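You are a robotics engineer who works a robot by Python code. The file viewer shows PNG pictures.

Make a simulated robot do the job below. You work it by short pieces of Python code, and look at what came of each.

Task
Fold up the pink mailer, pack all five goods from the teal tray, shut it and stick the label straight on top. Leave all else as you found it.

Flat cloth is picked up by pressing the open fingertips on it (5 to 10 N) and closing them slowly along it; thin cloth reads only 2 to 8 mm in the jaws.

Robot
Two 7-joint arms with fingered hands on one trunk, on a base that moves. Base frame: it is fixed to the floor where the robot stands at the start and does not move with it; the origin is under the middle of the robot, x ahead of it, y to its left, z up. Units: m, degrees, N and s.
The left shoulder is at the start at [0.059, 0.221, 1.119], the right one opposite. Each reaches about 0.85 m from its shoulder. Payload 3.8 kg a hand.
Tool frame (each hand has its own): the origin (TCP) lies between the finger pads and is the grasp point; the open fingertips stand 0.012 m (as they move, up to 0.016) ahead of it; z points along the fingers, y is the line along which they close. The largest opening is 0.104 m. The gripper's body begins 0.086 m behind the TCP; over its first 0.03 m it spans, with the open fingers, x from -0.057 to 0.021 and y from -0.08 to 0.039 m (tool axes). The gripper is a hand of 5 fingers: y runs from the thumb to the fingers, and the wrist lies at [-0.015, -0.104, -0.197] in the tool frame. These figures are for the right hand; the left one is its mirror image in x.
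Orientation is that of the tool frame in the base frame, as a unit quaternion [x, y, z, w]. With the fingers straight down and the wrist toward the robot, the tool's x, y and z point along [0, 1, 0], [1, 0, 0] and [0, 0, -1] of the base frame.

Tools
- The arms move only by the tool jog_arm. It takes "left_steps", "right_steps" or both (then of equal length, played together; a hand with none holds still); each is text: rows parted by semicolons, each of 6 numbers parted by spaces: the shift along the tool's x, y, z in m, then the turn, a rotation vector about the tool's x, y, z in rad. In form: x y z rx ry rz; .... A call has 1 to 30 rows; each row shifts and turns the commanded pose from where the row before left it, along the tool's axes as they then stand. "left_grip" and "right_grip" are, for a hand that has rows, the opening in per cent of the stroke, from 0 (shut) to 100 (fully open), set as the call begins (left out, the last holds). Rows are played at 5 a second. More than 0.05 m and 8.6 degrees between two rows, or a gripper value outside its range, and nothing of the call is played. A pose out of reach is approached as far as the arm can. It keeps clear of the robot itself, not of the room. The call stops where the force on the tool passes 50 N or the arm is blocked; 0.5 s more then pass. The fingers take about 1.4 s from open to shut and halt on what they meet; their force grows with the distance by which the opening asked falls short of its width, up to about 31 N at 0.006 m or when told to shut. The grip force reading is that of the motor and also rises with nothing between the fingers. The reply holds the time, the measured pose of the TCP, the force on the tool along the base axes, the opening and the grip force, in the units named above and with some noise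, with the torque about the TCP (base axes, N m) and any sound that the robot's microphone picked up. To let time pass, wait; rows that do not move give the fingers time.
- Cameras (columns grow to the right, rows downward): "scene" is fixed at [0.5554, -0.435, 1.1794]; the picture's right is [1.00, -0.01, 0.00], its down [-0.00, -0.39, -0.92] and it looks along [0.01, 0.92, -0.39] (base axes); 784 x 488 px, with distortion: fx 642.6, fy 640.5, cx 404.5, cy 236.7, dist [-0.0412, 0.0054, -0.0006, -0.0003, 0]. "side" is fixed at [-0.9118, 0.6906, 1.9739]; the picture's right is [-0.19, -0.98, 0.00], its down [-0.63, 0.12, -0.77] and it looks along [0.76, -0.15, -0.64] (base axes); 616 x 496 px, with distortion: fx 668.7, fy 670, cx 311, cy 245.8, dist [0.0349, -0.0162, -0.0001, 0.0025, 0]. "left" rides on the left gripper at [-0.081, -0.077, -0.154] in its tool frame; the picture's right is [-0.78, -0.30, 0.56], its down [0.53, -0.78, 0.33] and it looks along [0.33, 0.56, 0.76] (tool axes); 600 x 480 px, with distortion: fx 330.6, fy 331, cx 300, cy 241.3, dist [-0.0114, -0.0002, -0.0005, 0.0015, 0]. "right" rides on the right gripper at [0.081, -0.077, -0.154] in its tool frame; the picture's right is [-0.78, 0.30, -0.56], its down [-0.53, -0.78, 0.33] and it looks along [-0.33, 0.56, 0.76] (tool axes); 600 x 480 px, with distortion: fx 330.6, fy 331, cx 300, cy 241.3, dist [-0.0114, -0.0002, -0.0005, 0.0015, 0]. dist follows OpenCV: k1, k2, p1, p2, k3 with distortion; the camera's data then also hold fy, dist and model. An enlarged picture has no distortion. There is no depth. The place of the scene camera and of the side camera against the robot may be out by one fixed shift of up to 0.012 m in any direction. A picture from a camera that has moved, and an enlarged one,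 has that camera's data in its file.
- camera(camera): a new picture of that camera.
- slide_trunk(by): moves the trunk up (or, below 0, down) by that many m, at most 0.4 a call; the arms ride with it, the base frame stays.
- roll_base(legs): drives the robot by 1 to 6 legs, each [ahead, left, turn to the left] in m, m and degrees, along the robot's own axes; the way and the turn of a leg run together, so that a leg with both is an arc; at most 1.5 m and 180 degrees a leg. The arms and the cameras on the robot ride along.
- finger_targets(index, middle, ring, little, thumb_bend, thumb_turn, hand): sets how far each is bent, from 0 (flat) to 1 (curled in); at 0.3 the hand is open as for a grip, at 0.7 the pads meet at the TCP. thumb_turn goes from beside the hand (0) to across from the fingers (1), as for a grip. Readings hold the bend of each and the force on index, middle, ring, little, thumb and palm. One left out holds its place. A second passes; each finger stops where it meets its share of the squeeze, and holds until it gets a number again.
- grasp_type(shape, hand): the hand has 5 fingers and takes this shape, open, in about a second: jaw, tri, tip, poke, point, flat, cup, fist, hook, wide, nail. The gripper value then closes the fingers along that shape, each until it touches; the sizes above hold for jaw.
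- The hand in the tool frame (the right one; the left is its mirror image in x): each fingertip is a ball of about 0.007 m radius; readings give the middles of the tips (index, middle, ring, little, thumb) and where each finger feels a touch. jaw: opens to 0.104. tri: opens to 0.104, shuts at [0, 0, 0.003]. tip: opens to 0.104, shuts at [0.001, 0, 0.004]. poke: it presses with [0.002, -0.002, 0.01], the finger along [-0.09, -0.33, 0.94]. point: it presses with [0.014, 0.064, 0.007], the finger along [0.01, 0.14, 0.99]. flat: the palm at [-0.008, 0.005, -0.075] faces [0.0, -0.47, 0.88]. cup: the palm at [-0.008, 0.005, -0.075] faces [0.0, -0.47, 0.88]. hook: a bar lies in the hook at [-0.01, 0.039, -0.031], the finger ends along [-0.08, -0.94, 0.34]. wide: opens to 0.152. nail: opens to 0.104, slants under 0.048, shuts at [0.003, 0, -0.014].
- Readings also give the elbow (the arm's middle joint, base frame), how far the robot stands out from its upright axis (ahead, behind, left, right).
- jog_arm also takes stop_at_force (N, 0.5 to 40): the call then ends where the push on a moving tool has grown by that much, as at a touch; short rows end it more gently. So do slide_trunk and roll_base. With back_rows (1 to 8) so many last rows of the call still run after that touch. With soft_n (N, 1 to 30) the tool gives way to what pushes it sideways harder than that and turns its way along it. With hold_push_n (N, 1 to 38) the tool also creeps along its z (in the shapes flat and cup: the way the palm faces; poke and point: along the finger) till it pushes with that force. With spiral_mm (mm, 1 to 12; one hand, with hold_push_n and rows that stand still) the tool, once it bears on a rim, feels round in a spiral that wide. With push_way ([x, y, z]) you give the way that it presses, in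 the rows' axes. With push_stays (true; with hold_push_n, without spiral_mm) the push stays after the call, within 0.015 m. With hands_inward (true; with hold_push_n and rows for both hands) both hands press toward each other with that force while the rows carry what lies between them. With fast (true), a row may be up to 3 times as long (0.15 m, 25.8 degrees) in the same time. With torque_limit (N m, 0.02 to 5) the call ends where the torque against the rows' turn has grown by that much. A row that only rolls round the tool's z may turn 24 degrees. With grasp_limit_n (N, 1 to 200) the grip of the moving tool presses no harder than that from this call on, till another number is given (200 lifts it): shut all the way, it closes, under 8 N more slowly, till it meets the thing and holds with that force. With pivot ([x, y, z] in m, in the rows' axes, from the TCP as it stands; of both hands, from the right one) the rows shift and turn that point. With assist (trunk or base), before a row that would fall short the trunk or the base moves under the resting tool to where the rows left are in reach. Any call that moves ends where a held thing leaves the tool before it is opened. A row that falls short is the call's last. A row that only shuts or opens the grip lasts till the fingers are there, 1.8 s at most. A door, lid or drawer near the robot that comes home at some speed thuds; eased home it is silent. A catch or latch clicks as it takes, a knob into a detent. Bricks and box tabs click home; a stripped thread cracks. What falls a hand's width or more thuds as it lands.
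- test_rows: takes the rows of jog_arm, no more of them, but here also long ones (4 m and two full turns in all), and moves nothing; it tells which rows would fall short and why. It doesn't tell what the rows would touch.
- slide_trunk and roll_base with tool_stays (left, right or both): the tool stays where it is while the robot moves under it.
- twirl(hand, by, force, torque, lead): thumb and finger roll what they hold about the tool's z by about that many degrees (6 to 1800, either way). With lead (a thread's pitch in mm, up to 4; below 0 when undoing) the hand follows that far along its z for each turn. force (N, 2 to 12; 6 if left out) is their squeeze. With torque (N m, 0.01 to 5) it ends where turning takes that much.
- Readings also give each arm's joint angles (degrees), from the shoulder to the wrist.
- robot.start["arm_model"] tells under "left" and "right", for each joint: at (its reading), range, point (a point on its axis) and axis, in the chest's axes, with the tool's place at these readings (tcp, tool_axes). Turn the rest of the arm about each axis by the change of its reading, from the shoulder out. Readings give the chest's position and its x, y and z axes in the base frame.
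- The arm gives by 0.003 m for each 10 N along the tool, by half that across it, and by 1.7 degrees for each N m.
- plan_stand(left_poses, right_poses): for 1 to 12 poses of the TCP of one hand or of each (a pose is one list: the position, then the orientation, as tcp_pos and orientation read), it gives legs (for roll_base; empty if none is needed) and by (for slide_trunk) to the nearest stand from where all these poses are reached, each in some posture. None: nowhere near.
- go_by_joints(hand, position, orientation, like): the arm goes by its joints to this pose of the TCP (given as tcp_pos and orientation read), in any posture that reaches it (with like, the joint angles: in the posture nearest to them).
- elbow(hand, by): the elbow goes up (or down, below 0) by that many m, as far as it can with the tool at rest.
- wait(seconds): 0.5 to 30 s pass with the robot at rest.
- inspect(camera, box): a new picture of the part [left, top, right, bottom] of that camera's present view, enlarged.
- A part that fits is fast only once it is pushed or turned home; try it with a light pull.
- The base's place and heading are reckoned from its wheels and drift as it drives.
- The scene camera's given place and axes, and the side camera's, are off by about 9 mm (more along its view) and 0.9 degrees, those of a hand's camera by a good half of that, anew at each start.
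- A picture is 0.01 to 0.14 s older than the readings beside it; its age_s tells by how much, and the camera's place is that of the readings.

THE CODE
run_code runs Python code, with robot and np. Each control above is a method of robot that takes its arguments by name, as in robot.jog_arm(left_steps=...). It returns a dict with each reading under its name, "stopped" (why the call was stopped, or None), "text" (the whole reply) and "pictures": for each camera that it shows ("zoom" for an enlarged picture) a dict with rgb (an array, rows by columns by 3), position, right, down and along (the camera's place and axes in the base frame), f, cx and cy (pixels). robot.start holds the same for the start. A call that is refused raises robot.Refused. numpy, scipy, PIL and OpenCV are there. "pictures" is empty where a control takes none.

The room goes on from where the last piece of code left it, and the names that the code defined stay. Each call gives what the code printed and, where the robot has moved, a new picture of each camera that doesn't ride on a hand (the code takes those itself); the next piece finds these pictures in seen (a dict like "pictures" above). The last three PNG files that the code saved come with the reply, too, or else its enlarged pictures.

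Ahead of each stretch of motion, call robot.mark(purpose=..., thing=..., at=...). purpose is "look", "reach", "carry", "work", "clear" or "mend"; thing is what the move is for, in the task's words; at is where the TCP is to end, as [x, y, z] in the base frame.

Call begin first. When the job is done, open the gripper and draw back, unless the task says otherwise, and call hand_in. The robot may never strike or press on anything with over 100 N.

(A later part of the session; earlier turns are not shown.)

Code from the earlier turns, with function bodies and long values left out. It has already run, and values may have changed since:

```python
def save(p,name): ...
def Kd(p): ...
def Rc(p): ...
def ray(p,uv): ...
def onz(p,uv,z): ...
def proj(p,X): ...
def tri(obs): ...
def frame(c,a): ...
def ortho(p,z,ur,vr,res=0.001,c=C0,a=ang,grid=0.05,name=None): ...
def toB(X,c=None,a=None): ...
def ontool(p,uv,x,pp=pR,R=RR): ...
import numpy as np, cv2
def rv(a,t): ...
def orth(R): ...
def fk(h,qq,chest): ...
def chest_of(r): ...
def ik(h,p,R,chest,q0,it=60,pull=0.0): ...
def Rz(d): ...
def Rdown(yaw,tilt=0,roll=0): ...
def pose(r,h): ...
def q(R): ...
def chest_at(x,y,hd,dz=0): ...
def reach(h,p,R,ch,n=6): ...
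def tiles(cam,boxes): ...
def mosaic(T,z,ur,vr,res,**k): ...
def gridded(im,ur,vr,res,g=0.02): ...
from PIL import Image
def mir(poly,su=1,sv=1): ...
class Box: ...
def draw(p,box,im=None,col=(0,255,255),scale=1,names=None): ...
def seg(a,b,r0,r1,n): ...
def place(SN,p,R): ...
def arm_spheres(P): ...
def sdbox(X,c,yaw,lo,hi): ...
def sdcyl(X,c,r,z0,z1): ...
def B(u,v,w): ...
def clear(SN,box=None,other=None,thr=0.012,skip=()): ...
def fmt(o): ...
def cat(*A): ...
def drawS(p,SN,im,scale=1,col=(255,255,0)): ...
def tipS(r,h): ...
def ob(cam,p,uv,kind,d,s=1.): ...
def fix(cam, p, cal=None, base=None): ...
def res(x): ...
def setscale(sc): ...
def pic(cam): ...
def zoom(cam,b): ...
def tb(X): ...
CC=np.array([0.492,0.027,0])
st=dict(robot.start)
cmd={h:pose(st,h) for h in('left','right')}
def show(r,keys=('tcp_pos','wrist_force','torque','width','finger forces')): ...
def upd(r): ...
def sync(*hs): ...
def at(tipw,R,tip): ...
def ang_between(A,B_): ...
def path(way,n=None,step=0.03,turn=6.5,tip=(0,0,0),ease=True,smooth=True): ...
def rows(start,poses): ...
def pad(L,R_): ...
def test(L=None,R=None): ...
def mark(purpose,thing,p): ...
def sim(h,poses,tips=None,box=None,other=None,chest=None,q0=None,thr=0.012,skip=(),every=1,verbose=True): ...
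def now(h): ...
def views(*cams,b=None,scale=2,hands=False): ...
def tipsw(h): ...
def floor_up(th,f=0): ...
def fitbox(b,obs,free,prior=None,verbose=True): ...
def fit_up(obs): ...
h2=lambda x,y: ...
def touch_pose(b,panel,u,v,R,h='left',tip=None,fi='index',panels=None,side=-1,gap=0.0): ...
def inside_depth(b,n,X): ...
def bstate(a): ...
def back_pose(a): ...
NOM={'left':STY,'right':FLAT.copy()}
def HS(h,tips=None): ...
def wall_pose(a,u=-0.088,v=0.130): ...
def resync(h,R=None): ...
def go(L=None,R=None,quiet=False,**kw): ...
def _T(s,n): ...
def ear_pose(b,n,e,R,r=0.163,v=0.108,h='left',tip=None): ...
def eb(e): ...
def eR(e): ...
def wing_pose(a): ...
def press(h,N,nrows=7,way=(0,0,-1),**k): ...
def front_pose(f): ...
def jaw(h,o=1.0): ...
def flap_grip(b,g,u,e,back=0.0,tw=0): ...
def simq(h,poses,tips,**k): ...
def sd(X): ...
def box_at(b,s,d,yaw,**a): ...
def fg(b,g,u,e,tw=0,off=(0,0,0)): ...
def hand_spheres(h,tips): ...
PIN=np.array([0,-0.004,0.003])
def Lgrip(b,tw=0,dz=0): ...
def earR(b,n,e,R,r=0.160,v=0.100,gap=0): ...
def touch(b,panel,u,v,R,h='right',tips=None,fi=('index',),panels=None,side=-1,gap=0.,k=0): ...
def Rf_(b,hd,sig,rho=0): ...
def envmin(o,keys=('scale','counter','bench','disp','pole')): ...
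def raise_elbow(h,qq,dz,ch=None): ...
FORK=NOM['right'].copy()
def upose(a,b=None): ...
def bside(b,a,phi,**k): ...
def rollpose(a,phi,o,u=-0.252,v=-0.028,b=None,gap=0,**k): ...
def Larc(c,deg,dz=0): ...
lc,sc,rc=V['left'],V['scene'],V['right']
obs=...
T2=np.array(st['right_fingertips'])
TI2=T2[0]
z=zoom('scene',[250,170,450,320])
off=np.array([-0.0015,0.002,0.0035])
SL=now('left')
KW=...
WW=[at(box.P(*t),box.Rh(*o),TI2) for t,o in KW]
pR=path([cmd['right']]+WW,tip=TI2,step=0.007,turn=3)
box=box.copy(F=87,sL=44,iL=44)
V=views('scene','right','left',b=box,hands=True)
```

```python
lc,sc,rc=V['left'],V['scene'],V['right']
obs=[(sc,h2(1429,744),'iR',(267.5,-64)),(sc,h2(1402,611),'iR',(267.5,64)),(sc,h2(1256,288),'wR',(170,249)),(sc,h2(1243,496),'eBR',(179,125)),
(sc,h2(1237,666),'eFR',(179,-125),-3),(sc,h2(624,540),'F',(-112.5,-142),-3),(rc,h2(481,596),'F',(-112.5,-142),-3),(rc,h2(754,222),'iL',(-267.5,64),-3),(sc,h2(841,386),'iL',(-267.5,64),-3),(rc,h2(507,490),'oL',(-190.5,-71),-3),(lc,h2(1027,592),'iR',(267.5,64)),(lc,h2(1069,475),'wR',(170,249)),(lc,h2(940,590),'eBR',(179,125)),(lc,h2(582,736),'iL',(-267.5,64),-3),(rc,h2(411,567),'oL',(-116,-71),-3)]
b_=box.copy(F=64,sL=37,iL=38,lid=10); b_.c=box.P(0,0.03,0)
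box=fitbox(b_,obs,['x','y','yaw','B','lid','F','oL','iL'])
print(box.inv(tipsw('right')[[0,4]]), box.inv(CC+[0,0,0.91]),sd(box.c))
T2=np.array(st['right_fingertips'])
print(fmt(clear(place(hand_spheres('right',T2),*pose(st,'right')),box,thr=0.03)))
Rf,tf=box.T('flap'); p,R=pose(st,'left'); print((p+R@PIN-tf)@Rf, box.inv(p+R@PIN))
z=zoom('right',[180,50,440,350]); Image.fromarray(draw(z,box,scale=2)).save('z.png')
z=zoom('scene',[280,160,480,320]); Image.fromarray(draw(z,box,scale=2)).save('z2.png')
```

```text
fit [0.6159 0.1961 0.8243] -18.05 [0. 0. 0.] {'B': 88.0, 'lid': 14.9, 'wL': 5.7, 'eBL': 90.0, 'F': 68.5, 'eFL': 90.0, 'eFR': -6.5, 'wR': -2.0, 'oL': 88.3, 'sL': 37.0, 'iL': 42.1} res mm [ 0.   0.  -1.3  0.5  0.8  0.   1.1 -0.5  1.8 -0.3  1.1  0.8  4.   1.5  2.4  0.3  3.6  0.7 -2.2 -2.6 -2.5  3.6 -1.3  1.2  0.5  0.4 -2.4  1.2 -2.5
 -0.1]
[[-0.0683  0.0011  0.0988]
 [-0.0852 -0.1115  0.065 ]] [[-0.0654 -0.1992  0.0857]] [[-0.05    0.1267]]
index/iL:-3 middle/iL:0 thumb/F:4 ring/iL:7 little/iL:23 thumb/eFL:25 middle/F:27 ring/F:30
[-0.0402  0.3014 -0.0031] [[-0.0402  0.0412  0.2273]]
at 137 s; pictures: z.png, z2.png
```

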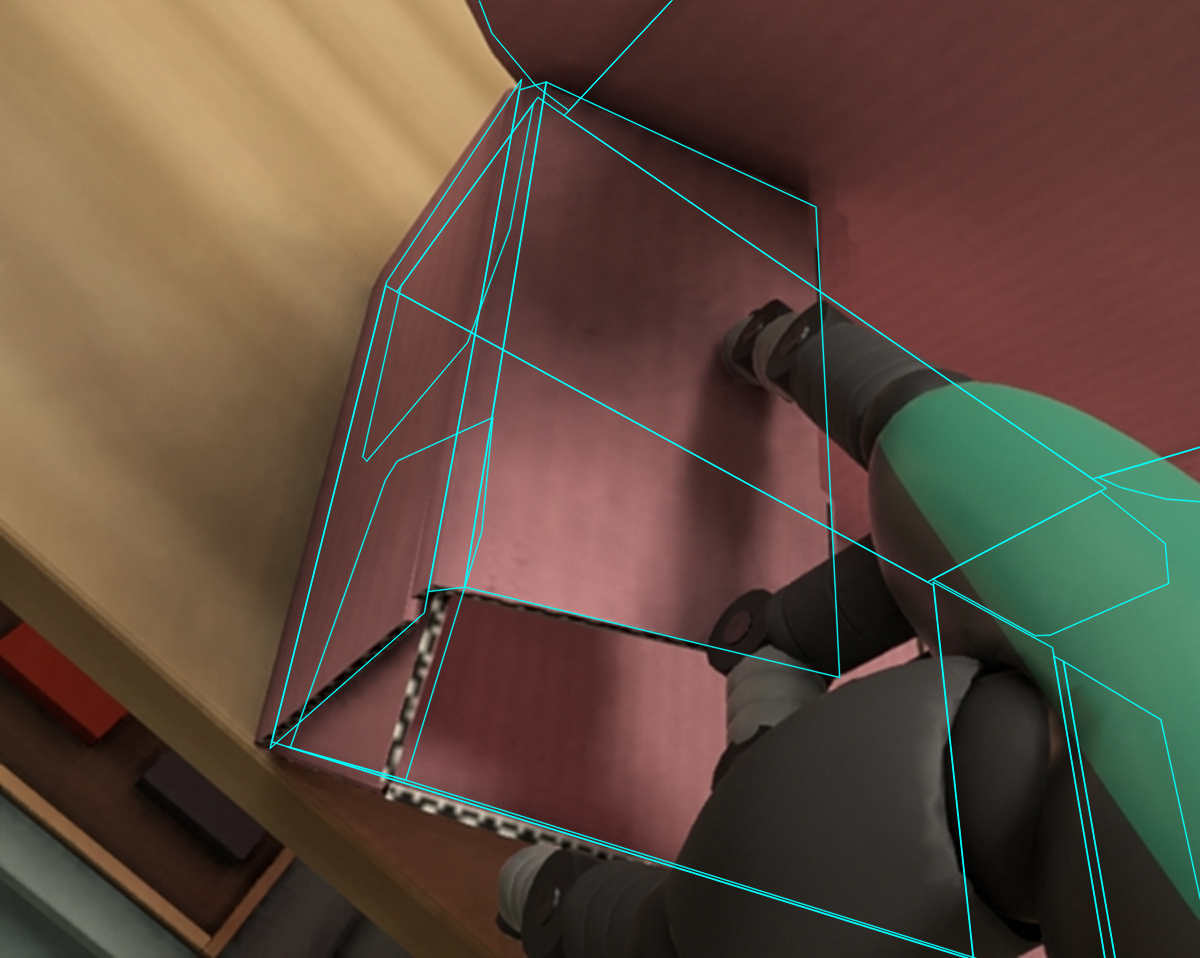

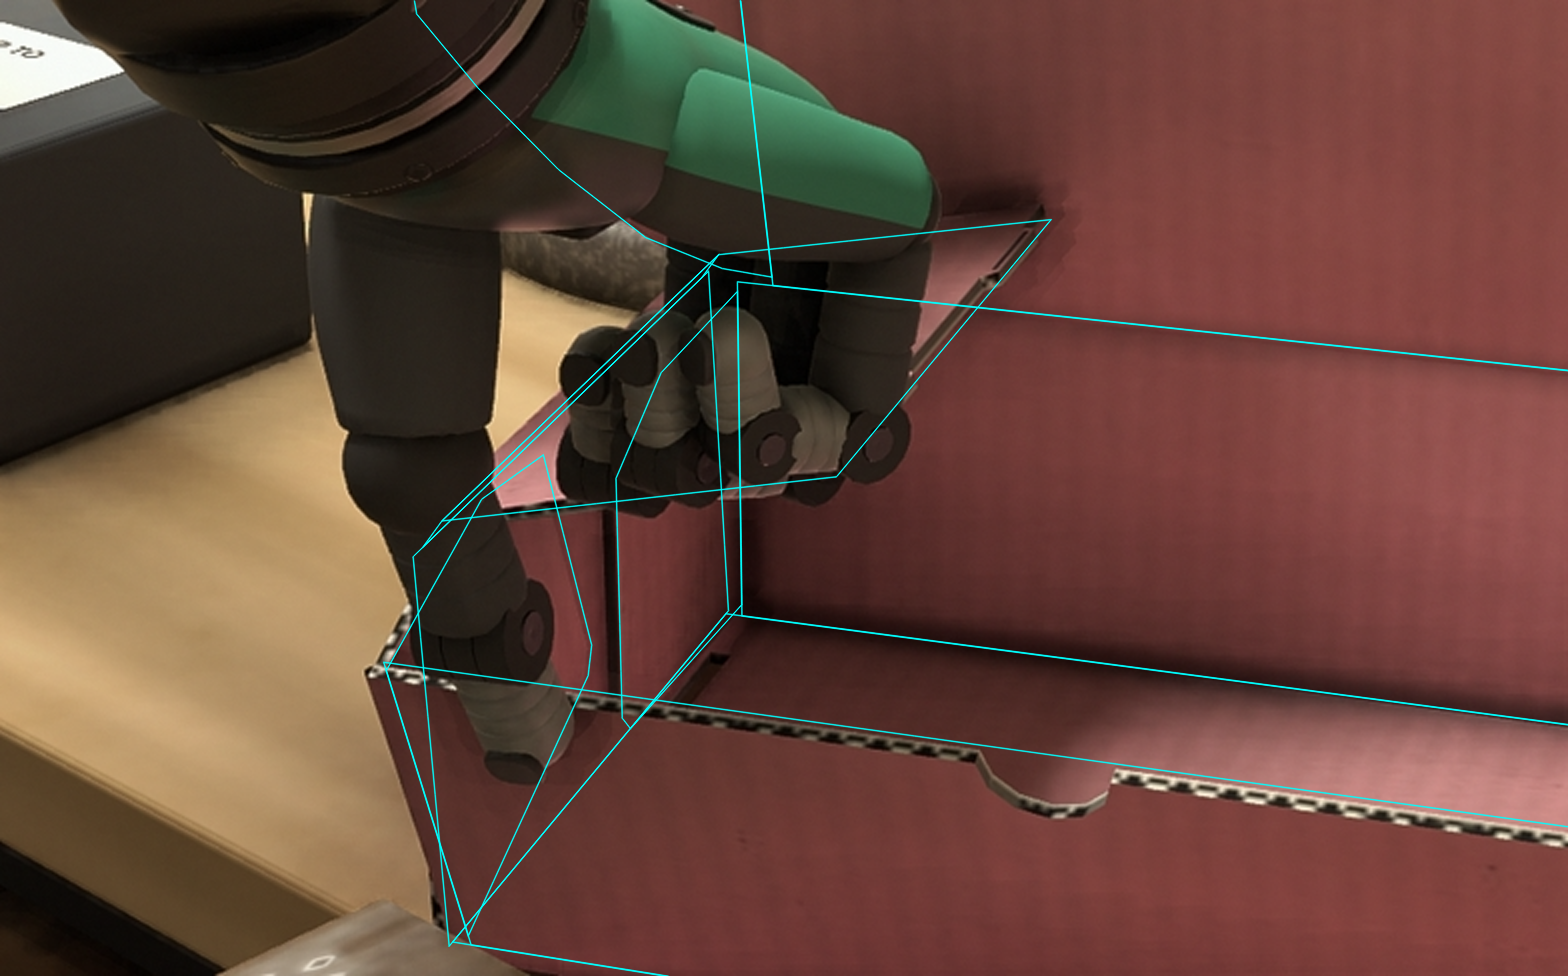

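```python
box.a.update(F=67,sL=37,iL=40)
TI2=np.array([0.011,0.0947,-0.0234]); T2=FORK.copy(); T2[0]=TI2
print(box.inv(cmd['right'][0]+cmd['right'][1]@TI2), np.round(box.R.T@cmd['right'][1],2))
KW=[((-0.067,-0.007,0.0965),(76.5,5,0)),((-0.066,-0.010,0.0975),(76.5,13,0)),((-0.066,-0.009,0.0975),(76.5,21,0))]
WW=[at(box.P(*t),box.Rh(*o),TI2) for t,o in KW]
off=np.array([-0.002,0.002,0.0045])
bq=box.copy(lid=4,iL=38)
o,qq=simq('right',[(p+off,R) for p,R in WW],T2,box=bq,other=SL,thr=0.012)
T3=T2.copy(); T3[4]=[0,0.009,-0.007]
print(box.inv(WW[-1][0]+off+T3[[0,4]]@WW[-1][1].T), fmt(clear(place(hand_spheres('right',T3),WW[-1][0]+off,WW[-1][1]),bq.copy(F=88),thr=0.012)))
pR=path([cmd['right']]+WW,tip=TI2,step=0.006,turn=3.5); n=len(pR)
pL=path([cmd['left'],(cmd['left'][0]+box.R@[0,0.022,-0.0005],cmd['left'][1])],n=n)
test(pL,pR)
```

```text
[[-0.0646  0.001   0.0893]] [[-0.97  0.24  0.01]
 [ 0.24  0.97  0.03]
 [-0.    0.03 -1.  ]]
   0  index/iL:-5 middle/iL:5 thumb/F:8 
   1  index/iL:-4 middle/iL:8 thumb/F:10 
   2  index/iL:-4 middle/F:3 middle/iL:7 ring/F:7 thumb/F:8 little/F:12 ('q', [93.0, 25.0, -100.0, 99.0, -133.0, 26.0, -139.0], 'elb', [-0.11, -0.58, 0.26])
[[-0.0685 -0.0077  0.102 ]
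 [-0.0751 -0.0824  0.056 ]] index/iL:-4 thumb/F:-1 middle/F:1 middle/iL:7 ring/F:7
every row is in reach
left fingertips at the last pose, as now bent (base frame): [[0.604, 0.273, 1.05], [0.591, 0.281, 1.042], [0.579, 0.287, 1.035], [0.561, 0.295, 1.036], [0.595, 0.265, 1.047]]
right fingertips at the last pose, as now bent (base frame): [[0.552, 0.207, 0.922], [0.512, 0.107, 0.917], [0.519, 0.095, 0.922], [0.529, 0.087, 0.926], [0.506, 0.12, 0.857]]
at 137 s; pictures: scene, side
```

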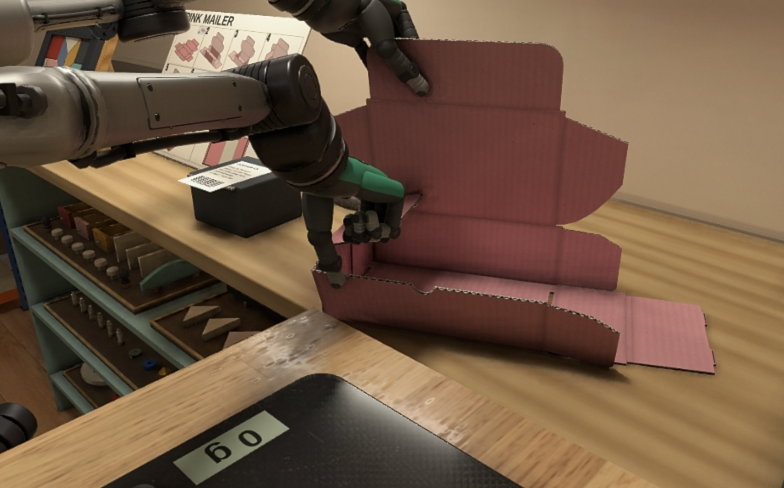

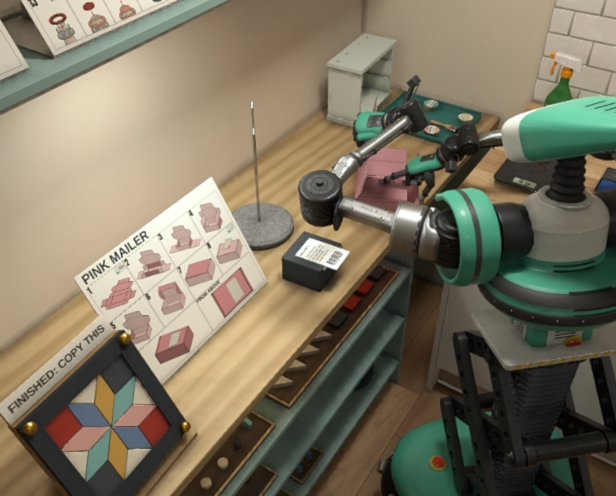

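```python
KW=[((-0.067,-0.006,0.0985),(76.5,5,0)),((-0.067,-0.009,0.101),(76.5,13,0)),((-0.067,-0.008,0.1015),(76.5,22,0))]
WW=[at(box.P(*t),box.Rh(*o),TI2) for t,o in KW]
pR=path([cmd['right']]+WW,tip=TI2,step=0.006,turn=3.5); n=len(pR)
pL=path([cmd['left'],(cmd['left'][0]+box.R@[0,0.022,-0.0005],cmd['left'][1])],n=n)
mark('mend','pink mailer front wall',pR[-1][0])
r=go(pL,pR)
print(st['right_fingertips'],box.inv(tipsw('right')[[0,4]]))
box=box.copy(lid=5,iL=35)
V=views('scene','right',b=box,hands=True)
```

```text
t 138.2 stopped: stopped in row 2 (right hand): the held thing left the tool; the commanded pose is now the measured one
  left {'tcp_pos': [0.5926, 0.2534, 1.0552], 'wrist_force': [1.5, 1.2, 1.5], 'torque': [0.04, -0.04, 0.01], 'width': 0.0, 'finger forces': [14.9, 6.0, 2.1, 0.0, 21.4, 0.0]}
  right {'tcp_pos': [0.5138, 0.134, 0.8951], 'wrist_force': [-0.5, 0.7, 3.1], 'torque': [0.27, -0.11, 0.02], 'width': 0.1031, 'finger forces': [3.0, 0.3, 0.1, 0.0, 0.4, 0.0]}
  + left_touch [[-0.0049, -0.0021, 0.0043], [0.0123, -0.0026, 0.0024], [0.0262, -0.003, 0.0006], None, [0.0012, -0.0045, 0.0016]]
  + right_touch [[0.0163, 0.0933, -0.0171], [-0.0096, 0.0279, -0.025], None, None, [0.0014, -0.0136, 0.0041]]
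  + left joints allow a turn about the tool's z of [80.0, -60.0]
  + right joints allow a turn about the tool's z of [110.0, 0.0]
  + stopped in row 2 (right hand) the held thing left the tool; the commanded pose is now the measured one
  err left [ -4.5 -23.3   3.5] 0.5 elbow [0.2339, 0.4579, 1.1262] [99.6, 59.0, -77.2, 117.4, 40.6, -95.9, 126.3]
  err right [-3.9 -2.2 26.5] 18.3 elbow [0.3464, -0.2804, 1.132] [103.2, 16.7, -99.6, 90.8, -100.9, 42.4, -158.1]
[[0.0175, 0.0946, -0.0223], [-0.0105, -0.0073, -0.0584], [-0.0242, -0.0103, -0.0633], [-0.0357, -0.0098, -0.0673], [-0.0001, -0.0206, 0.0035]] [[-0.0737  0.0038  0.0993]
 [-0.0823 -0.1105  0.066 ]]
at 138 s; pictures: scene, side, v_scene.png, v_right.png
```

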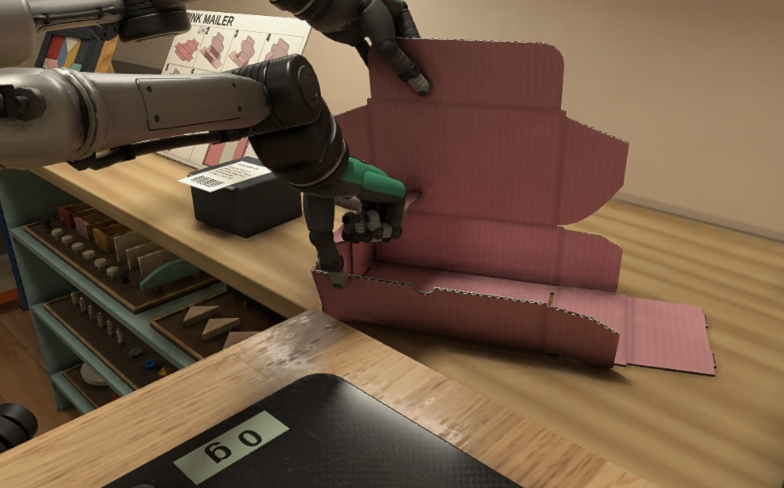

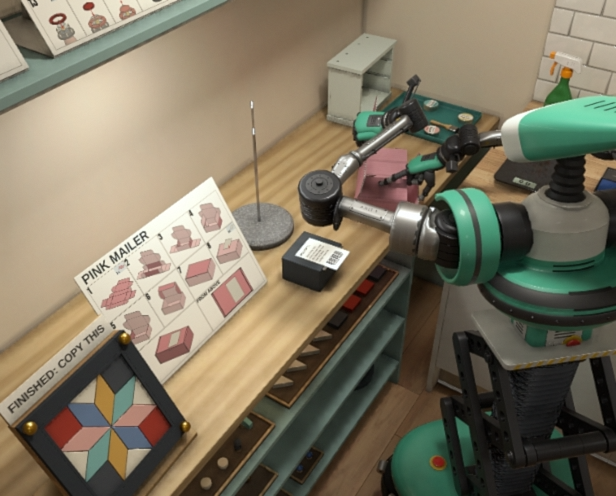

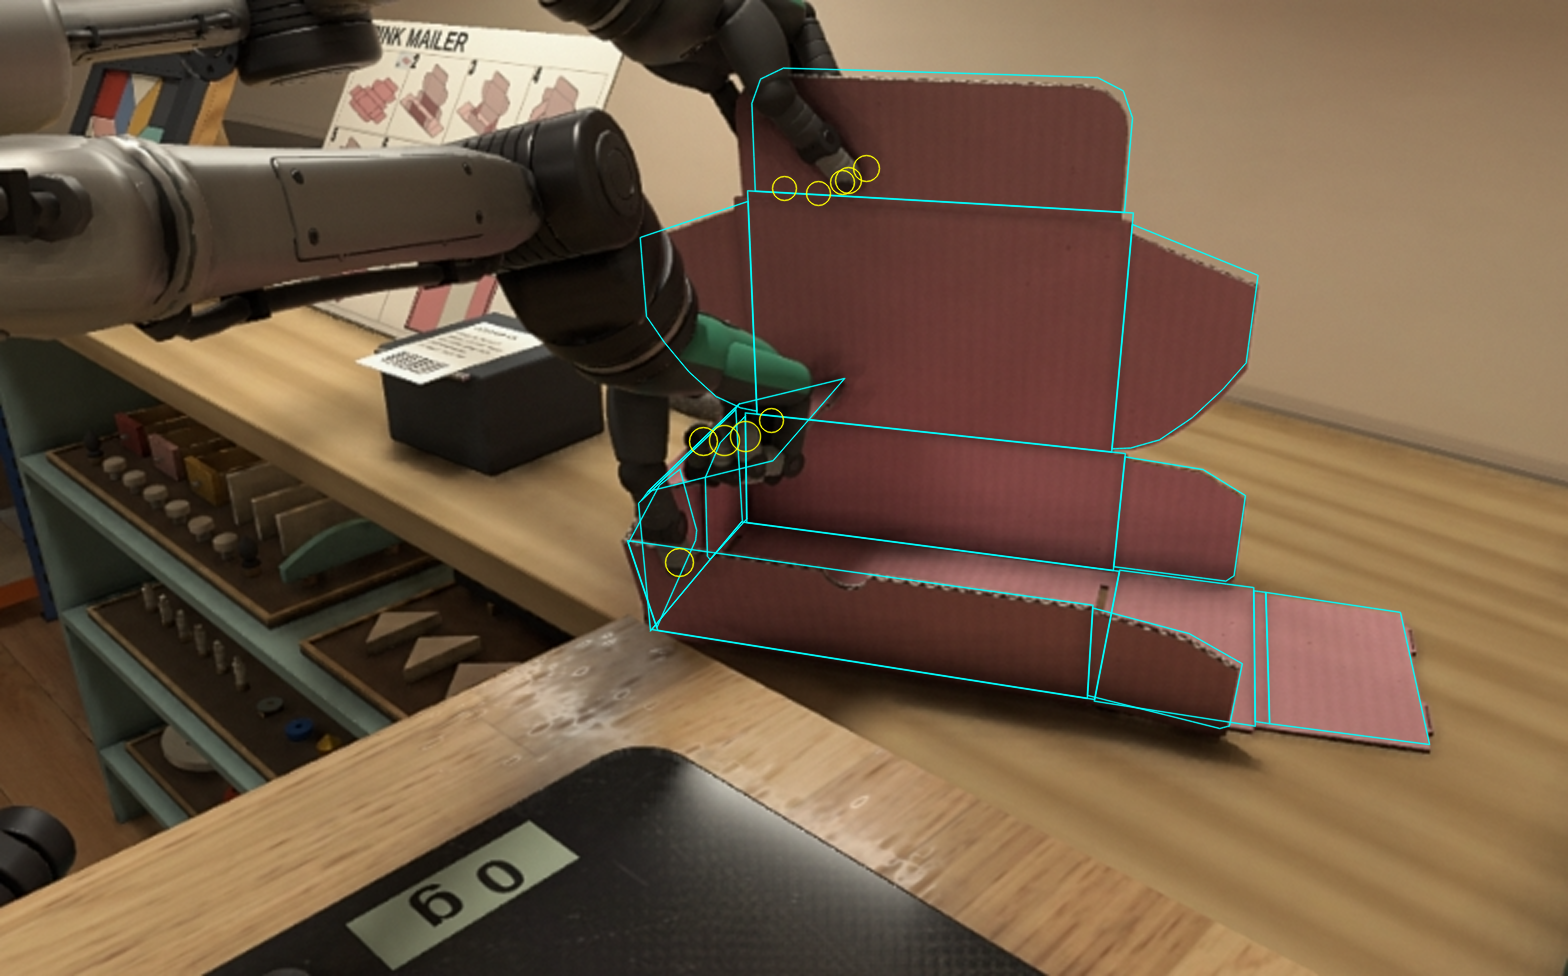

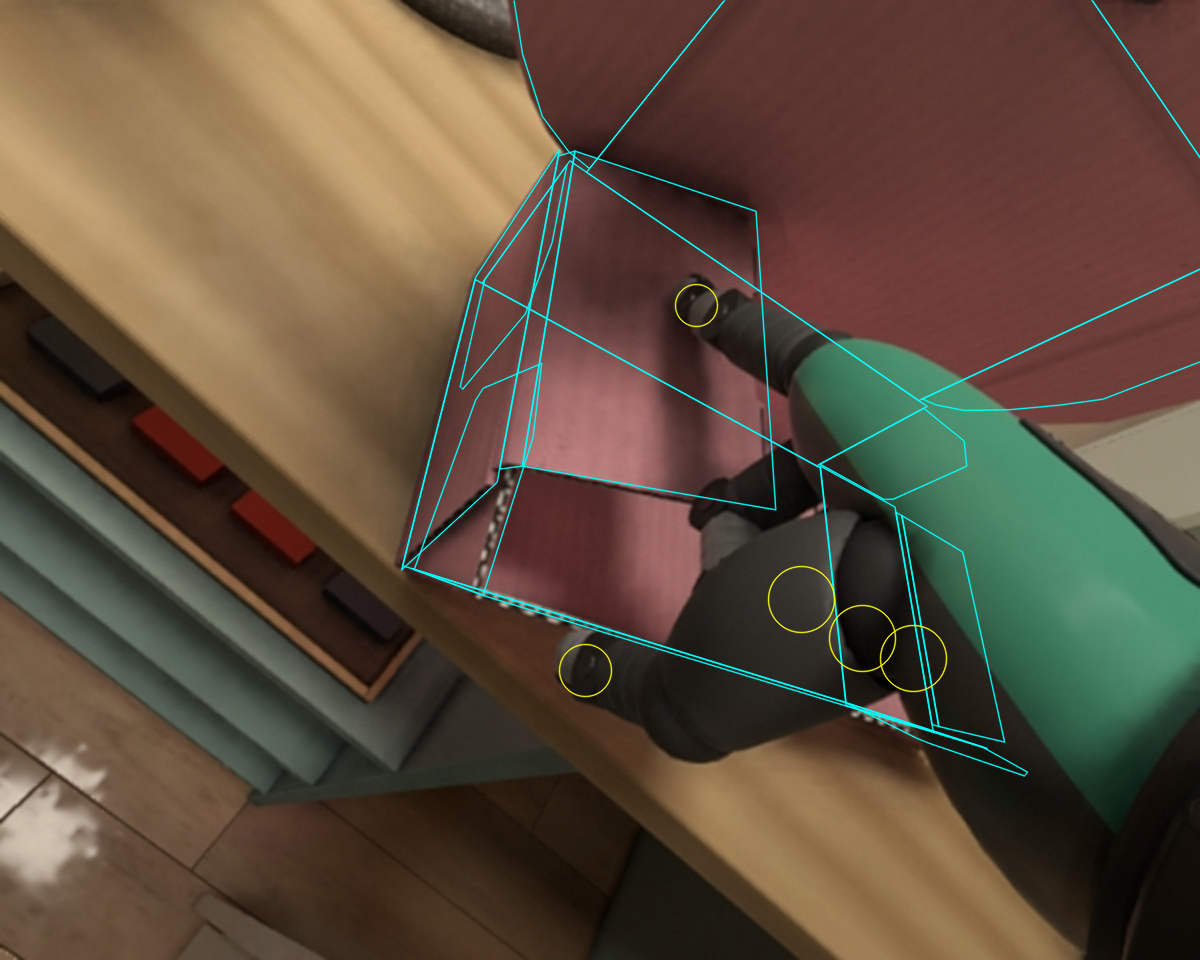

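```python
sync(); box=box.copy(iL=40)
t0=box.inv(cmd['right'][0]+cmd['right'][1]@TI2)[0]; print(t0,np.round(box.R.T@cmd['right'][1],3)[2])
KW=[((-0.067,-0.004,0.1005),(76.5,7,0)),((-0.067,-0.008,0.1012),(76.5,14,0)),((-0.067,-0.007,0.1012),(76.5,22,0))]
WW=[at(box.P(*t),box.Rh(*o),TI2) for t,o in KW]
pR=path([cmd['right']]+WW,tip=TI2,step=0.006,turn=3.5); n=len(pR)
pL=path([cmd['left'],(cmd['left'][0]+box.R@[0,0.021,-0.002],cmd['left'][1])],n=n)
r=go(pL,pR)
print(st['right_fingertips'],box.inv(tipsw('right')[[0,4]]))
V=views('scene','right',b=box,hands=True)
```

```text
[-0.0674  0.0023  0.1004] [ 0.006  0.065 -0.998]
t 139.0 stopped: stopped in row 2 (right hand): the held thing left the tool; the commanded pose is now the measured one
  left {'tcp_pos': [0.5928, 0.2539, 1.0552], 'wrist_force': [2.4, 1.0, 1.2], 'torque': [-0.02, -0.02, -0.02], 'width': 0.0, 'finger forces': [14.9, 6.0, 2.1, 0.1, 21.3, 0.1]}
  right {'tcp_pos': [0.5133, 0.1335, 0.8949], 'wrist_force': [-0.3, -0.8, 0.9], 'torque': [0.05, -0.02, -0.07], 'width': 0.1135, 'finger forces': [0.1, 1.0, 0.1, 0.1, 0.0, 0.0]}
  + left_touch [[-0.0046, -0.0014, 0.0042], [0.0119, -0.0034, 0.0029], [0.0275, -0.0034, 0.0011], None, [0.0008, -0.0052, 0.0022]]
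  + right_touch [None, [-0.0098, 0.0283, -0.0256], None, None, None]
  + left joints allow a turn about the tool's z of [80.0, -60.0]
  + right joints allow a turn about the tool's z of [110.0, 0.0]
  + stopped in row 2 (right hand) the held thing left the tool; the commanded pose is now the measured one
  err left [ -6.3 -19.5   2. ] 0.2 elbow [0.2339, 0.4579, 1.1262] [99.6, 59.0, -77.1, 117.3, 40.7, -95.9, 126.1]
  err right [-4.7 -3.6 26.6] 17.9 elbow [0.3464, -0.278, 1.1339] [103.2, 17.1, -99.7, 91.4, -101.4, 42.0, -157.9]
[[0.0122, 0.1015, -0.0325], [-0.0104, -0.0081, -0.0568], [-0.0242, -0.0103, -0.0633], [-0.0357, -0.0098, -0.0673], [0.0, -0.0207, 0.0034]] [[-0.0679  0.0078  0.1103]
 [-0.0827 -0.1112  0.0657]]
at 139 s; pictures: scene, side, v_scene.png, v_right.png
```

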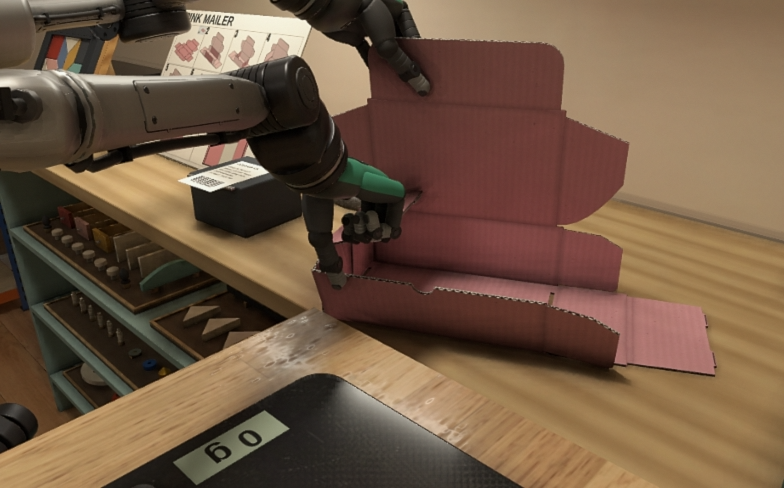

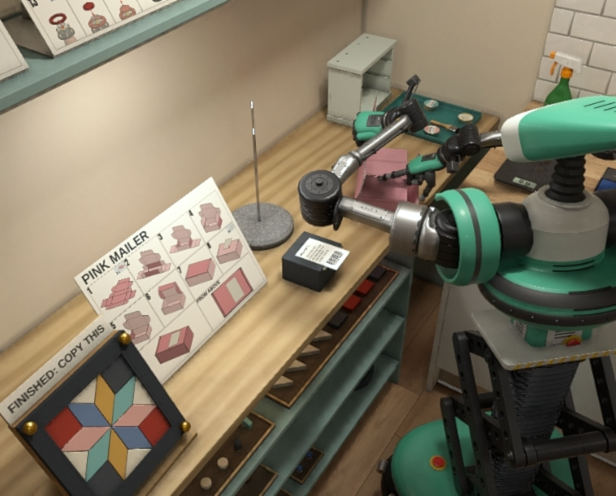

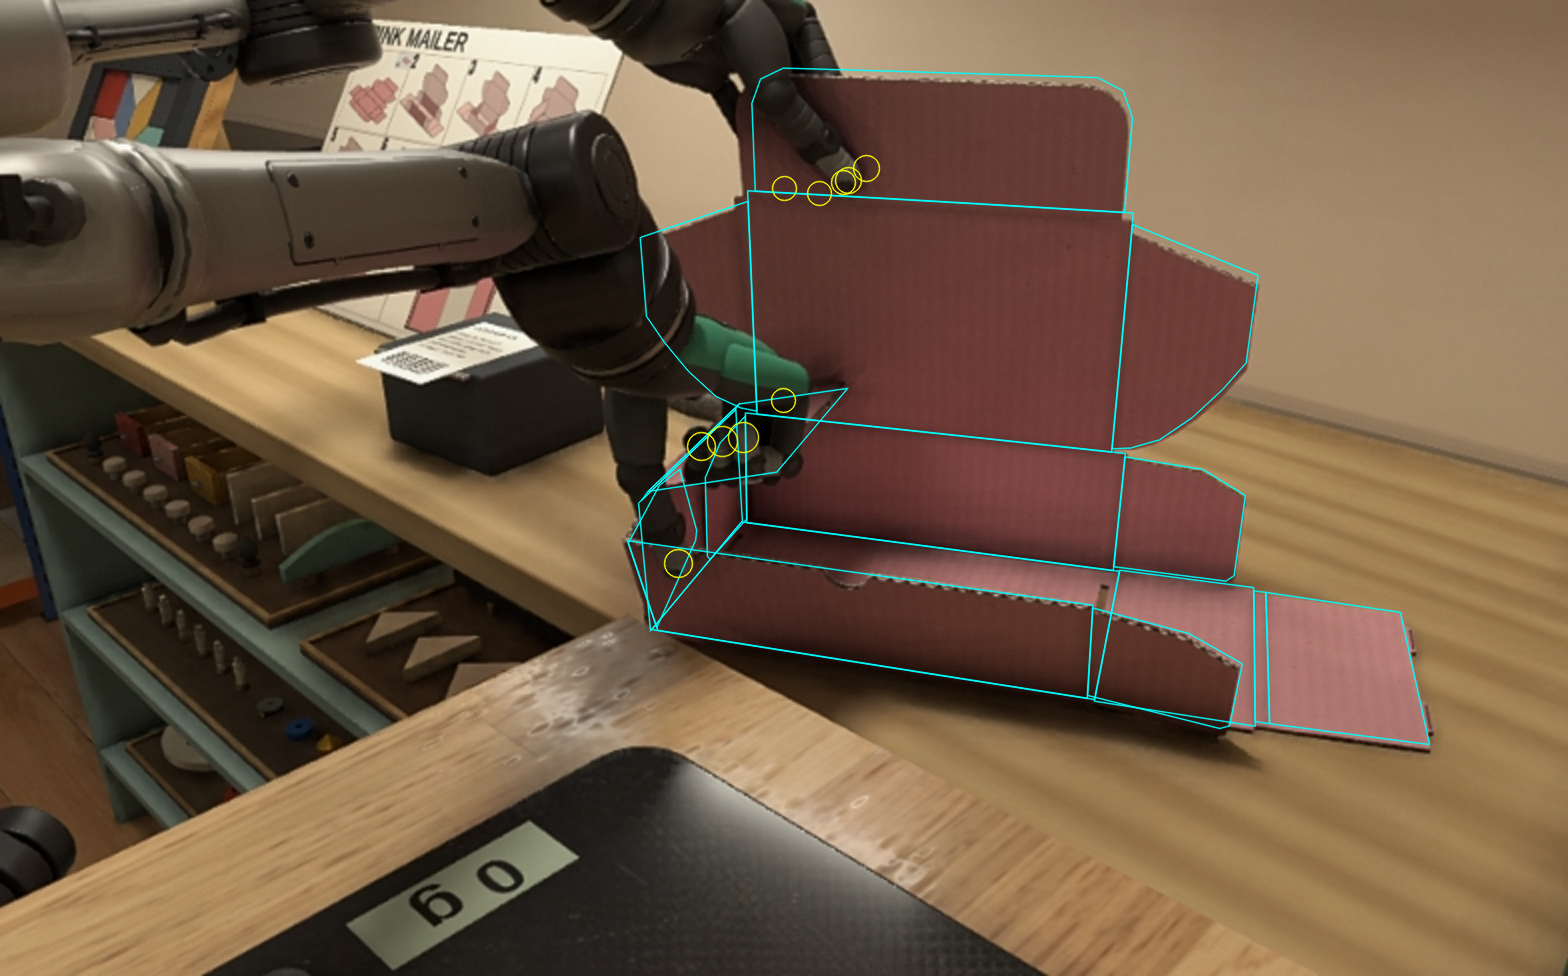

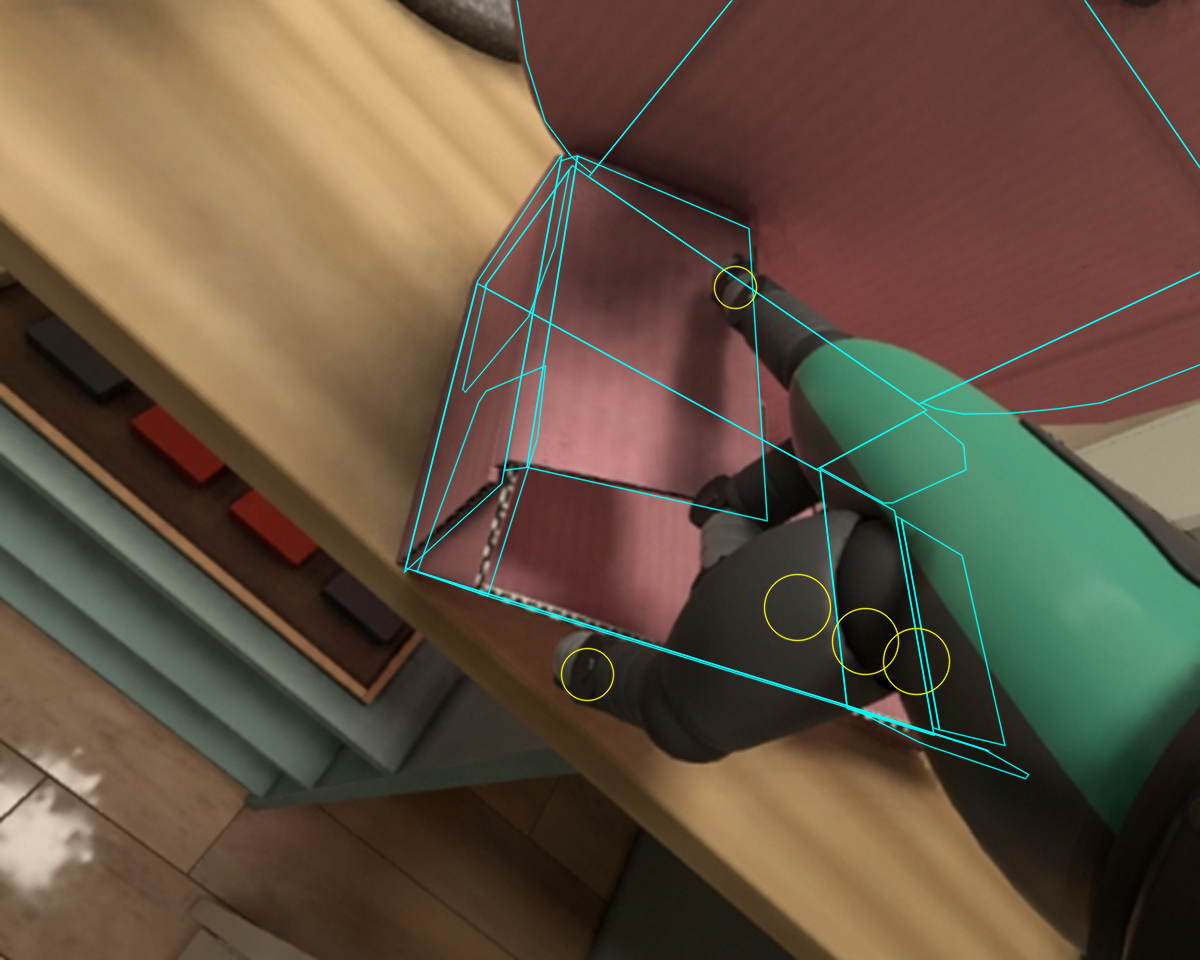

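```python
sync()
WW=[at(box.P(*t),box.Rh(*o),TI2) for t,o in KW]
pR=path([cmd['right']]+WW,tip=TI2,step=0.006,turn=3.5,ease=False); n=len(pR)
pL=path([cmd['left'],(cmd['left'][0]+box.R@[0,0.020,-0.002],cmd['left'][1])],n=n)
r=go(pL,pR)
print(st['right_fingertips'],box.inv(tipsw('right')[[0,4]]))
V=views('scene','right',b=box,hands=True)
```

```text
t 140.7 stopped: None
  left {'tcp_pos': [0.5972, 0.2709, 1.057], 'wrist_force': [1.7, -0.4, 6.5], 'torque': [-0.03, -0.06, 0.03], 'width': 0.0, 'finger forces': [15.5, 4.6, 0.8, 0.0, 20.8, 0.0]}
  right {'tcp_pos': [0.5177, 0.1382, 0.8682], 'wrist_force': [-1.2, 0.8, 0.4], 'torque': [0.02, -0.08, 0.06], 'width': 0.1081, 'finger forces': [0.9, 0.1, 0.1, 0.0, 0.0, 0.1]}
  + left_touch [[-0.0055, -0.0014, 0.0039], [0.0089, -0.0029, 0.0022], [0.0262, -0.0048, 0.0002], None, [0.0015, -0.0057, 0.0021]]
  + right_touch [[0.0099, 0.0976, -0.0231], None, None, None, None]
  + left joints allow a turn about the tool's z of [80.0, -60.0]
  + right joints allow a turn about the tool's z of [360.0, -10.0]
  err left [-1.8 -2.   3.8] 0.4 elbow [0.2247, 0.4619, 1.124] [99.0, 61.3, -76.4, 116.2, 40.7, -93.2, 124.1]
  err right [-0.3  1.1 -0.1] 0.3 elbow [0.3303, -0.3224, 1.075] [91.2, 25.3, -97.9, 99.1, -133.5, 26.1, -140.3]
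[[0.0128, 0.0983, -0.0291], [-0.0104, -0.0081, -0.0568], [-0.0242, -0.0103, -0.0633], [-0.0357, -0.0098, -0.0673], [0.0, -0.0201, 0.0029]] [[-0.0695 -0.0042  0.1074]
 [-0.0794 -0.1026  0.0337]]
at 141 s; pictures: scene, side, v_scene.png, v_right.png
```

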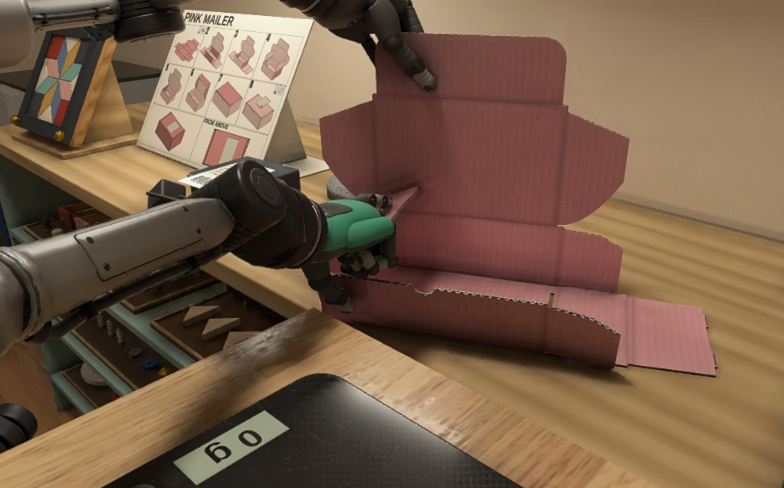

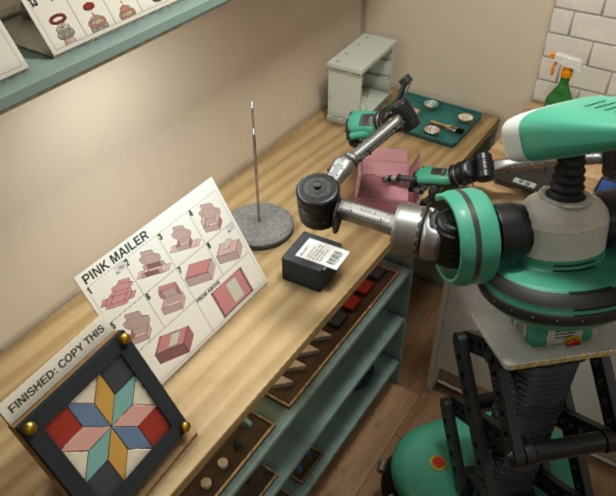

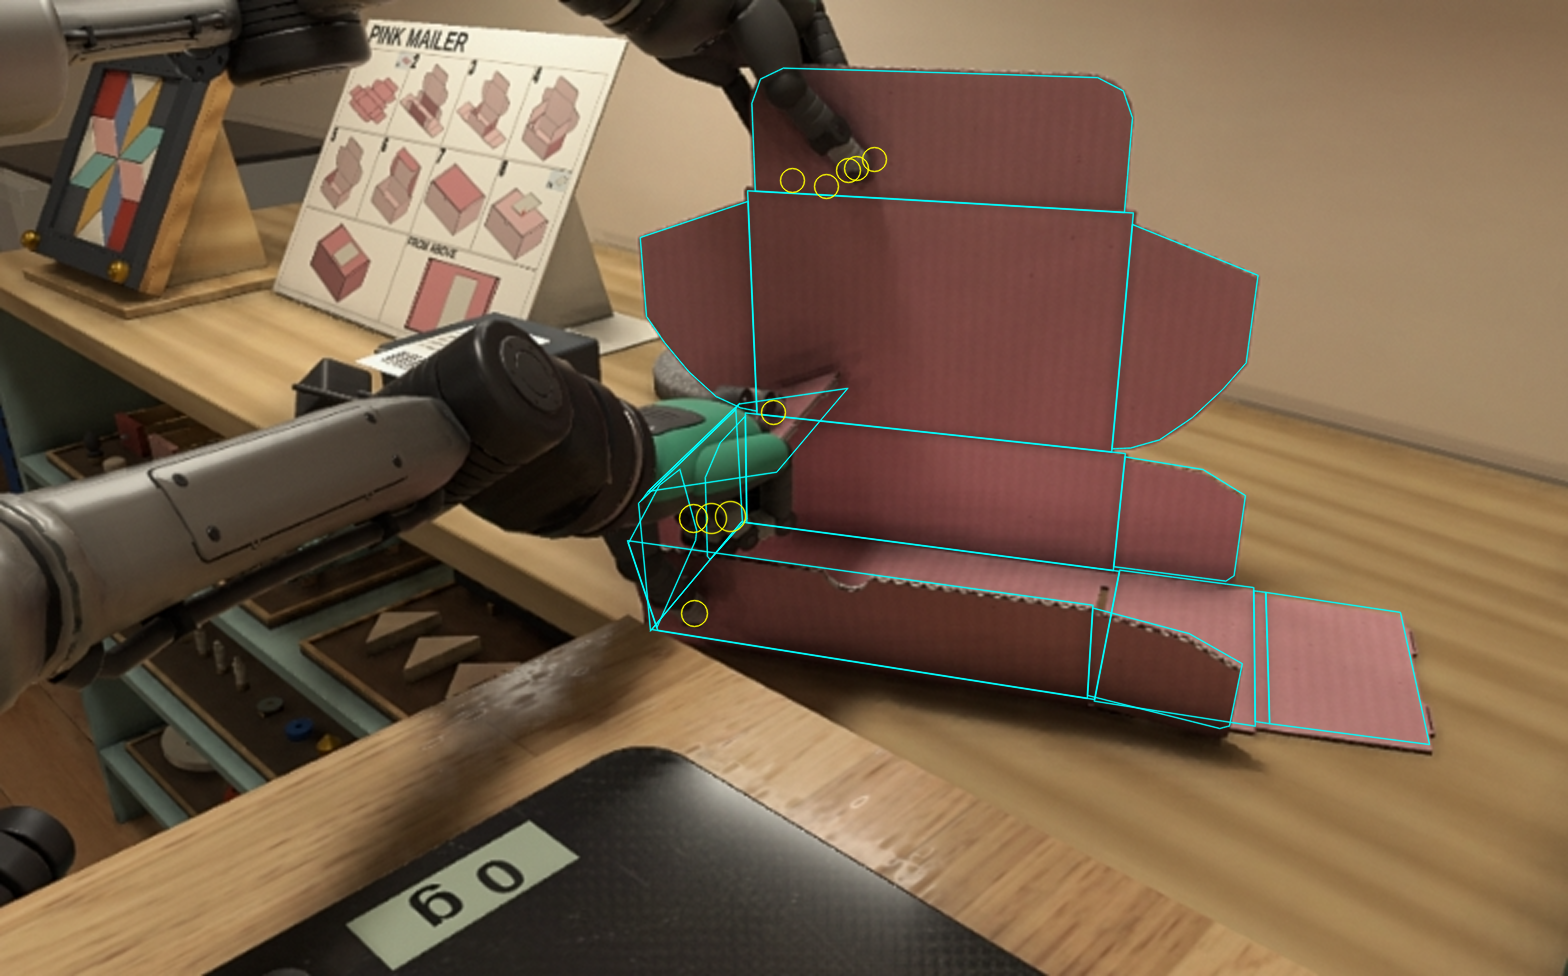

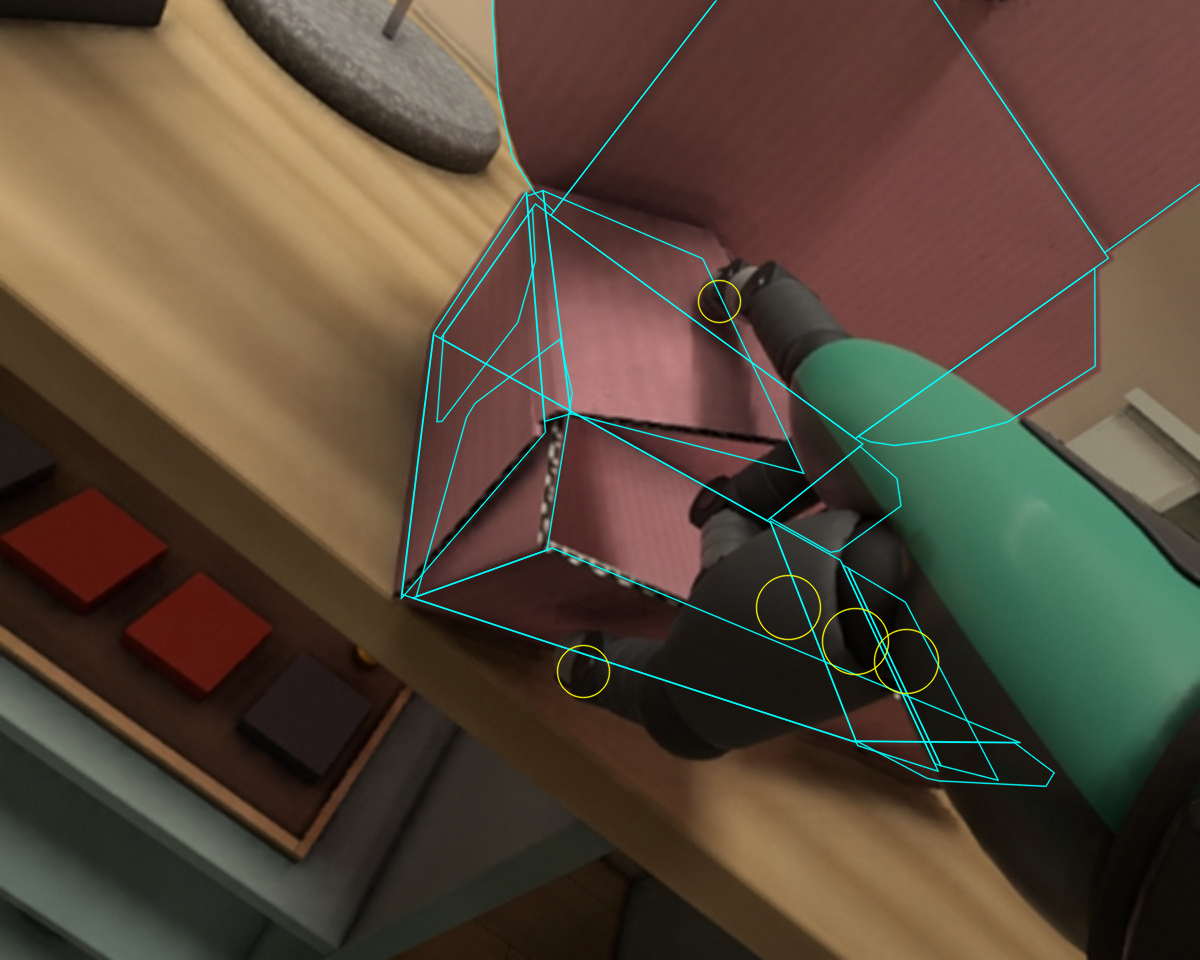

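```python
mark('work','pink mailer front wall',cmd['right'][0])
go([(cmd['left'][0]-[0,0,0.0018],cmd['left'][1])],None,quiet=True)
r=upd(robot.finger_targets(thumb_bend=0.81,hand='right')); show(r)
print(st['right_fingertips'],st['right_bend'],box.inv(tipsw('right')[[0,4]]))
V=views('scene','right',b=box.copy(F=88,iL=33),hands=True)
```

```text
t 143.4 stopped: None
  left {'tcp_pos': [0.5961, 0.2704, 1.0556], 'wrist_force': [0.8, 1.1, 6.1], 'torque': [0.06, -0.01, -0.08], 'width': 0.0, 'finger forces': [11.2, 6.5, 3.6, 0.5, 20.5, 0.0]}
  right {'tcp_pos': [0.5186, 0.1367, 0.8698], 'wrist_force': [0.3, -0.2, 1.0], 'torque': [0.03, -0.06, 0.05], 'width': 0.0681, 'finger forces': [1.1, 0.0, 0.0, 0.1, 0.3, 0.0]}
  + left_mean force [0.46, 0.41, 7.97]
  + left_touch [[-0.0062, -0.0028, 0.004], [0.0094, -0.0018, 0.0017], [0.0284, -0.0028, 0.0001], [0.042, -0.0025, -0.0118], [0.0003, -0.005, 0.0029]]
  + right_mean force [-0.57, -0.78, 0.47]
  + right_touch [[0.0062, 0.0935, -0.0192], None, None, None, [0.0073, 0.0207, -0.0088]]
[[0.0082, 0.0964, -0.024], [-0.0104, -0.0081, -0.0568], [-0.0252, -0.0109, -0.0631], [-0.0357, -0.0098, -0.0673], [0.0055, 0.0149, -0.0097]] [0.01, 1.0, 1.0, 1.0, 0.83, 0.97] [[-0.0637 -0.0063  0.1036]
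 [-0.0771 -0.0754  0.06  ]]
at 144 s; pictures: scene, side, v_scene.png, v_right.png
```

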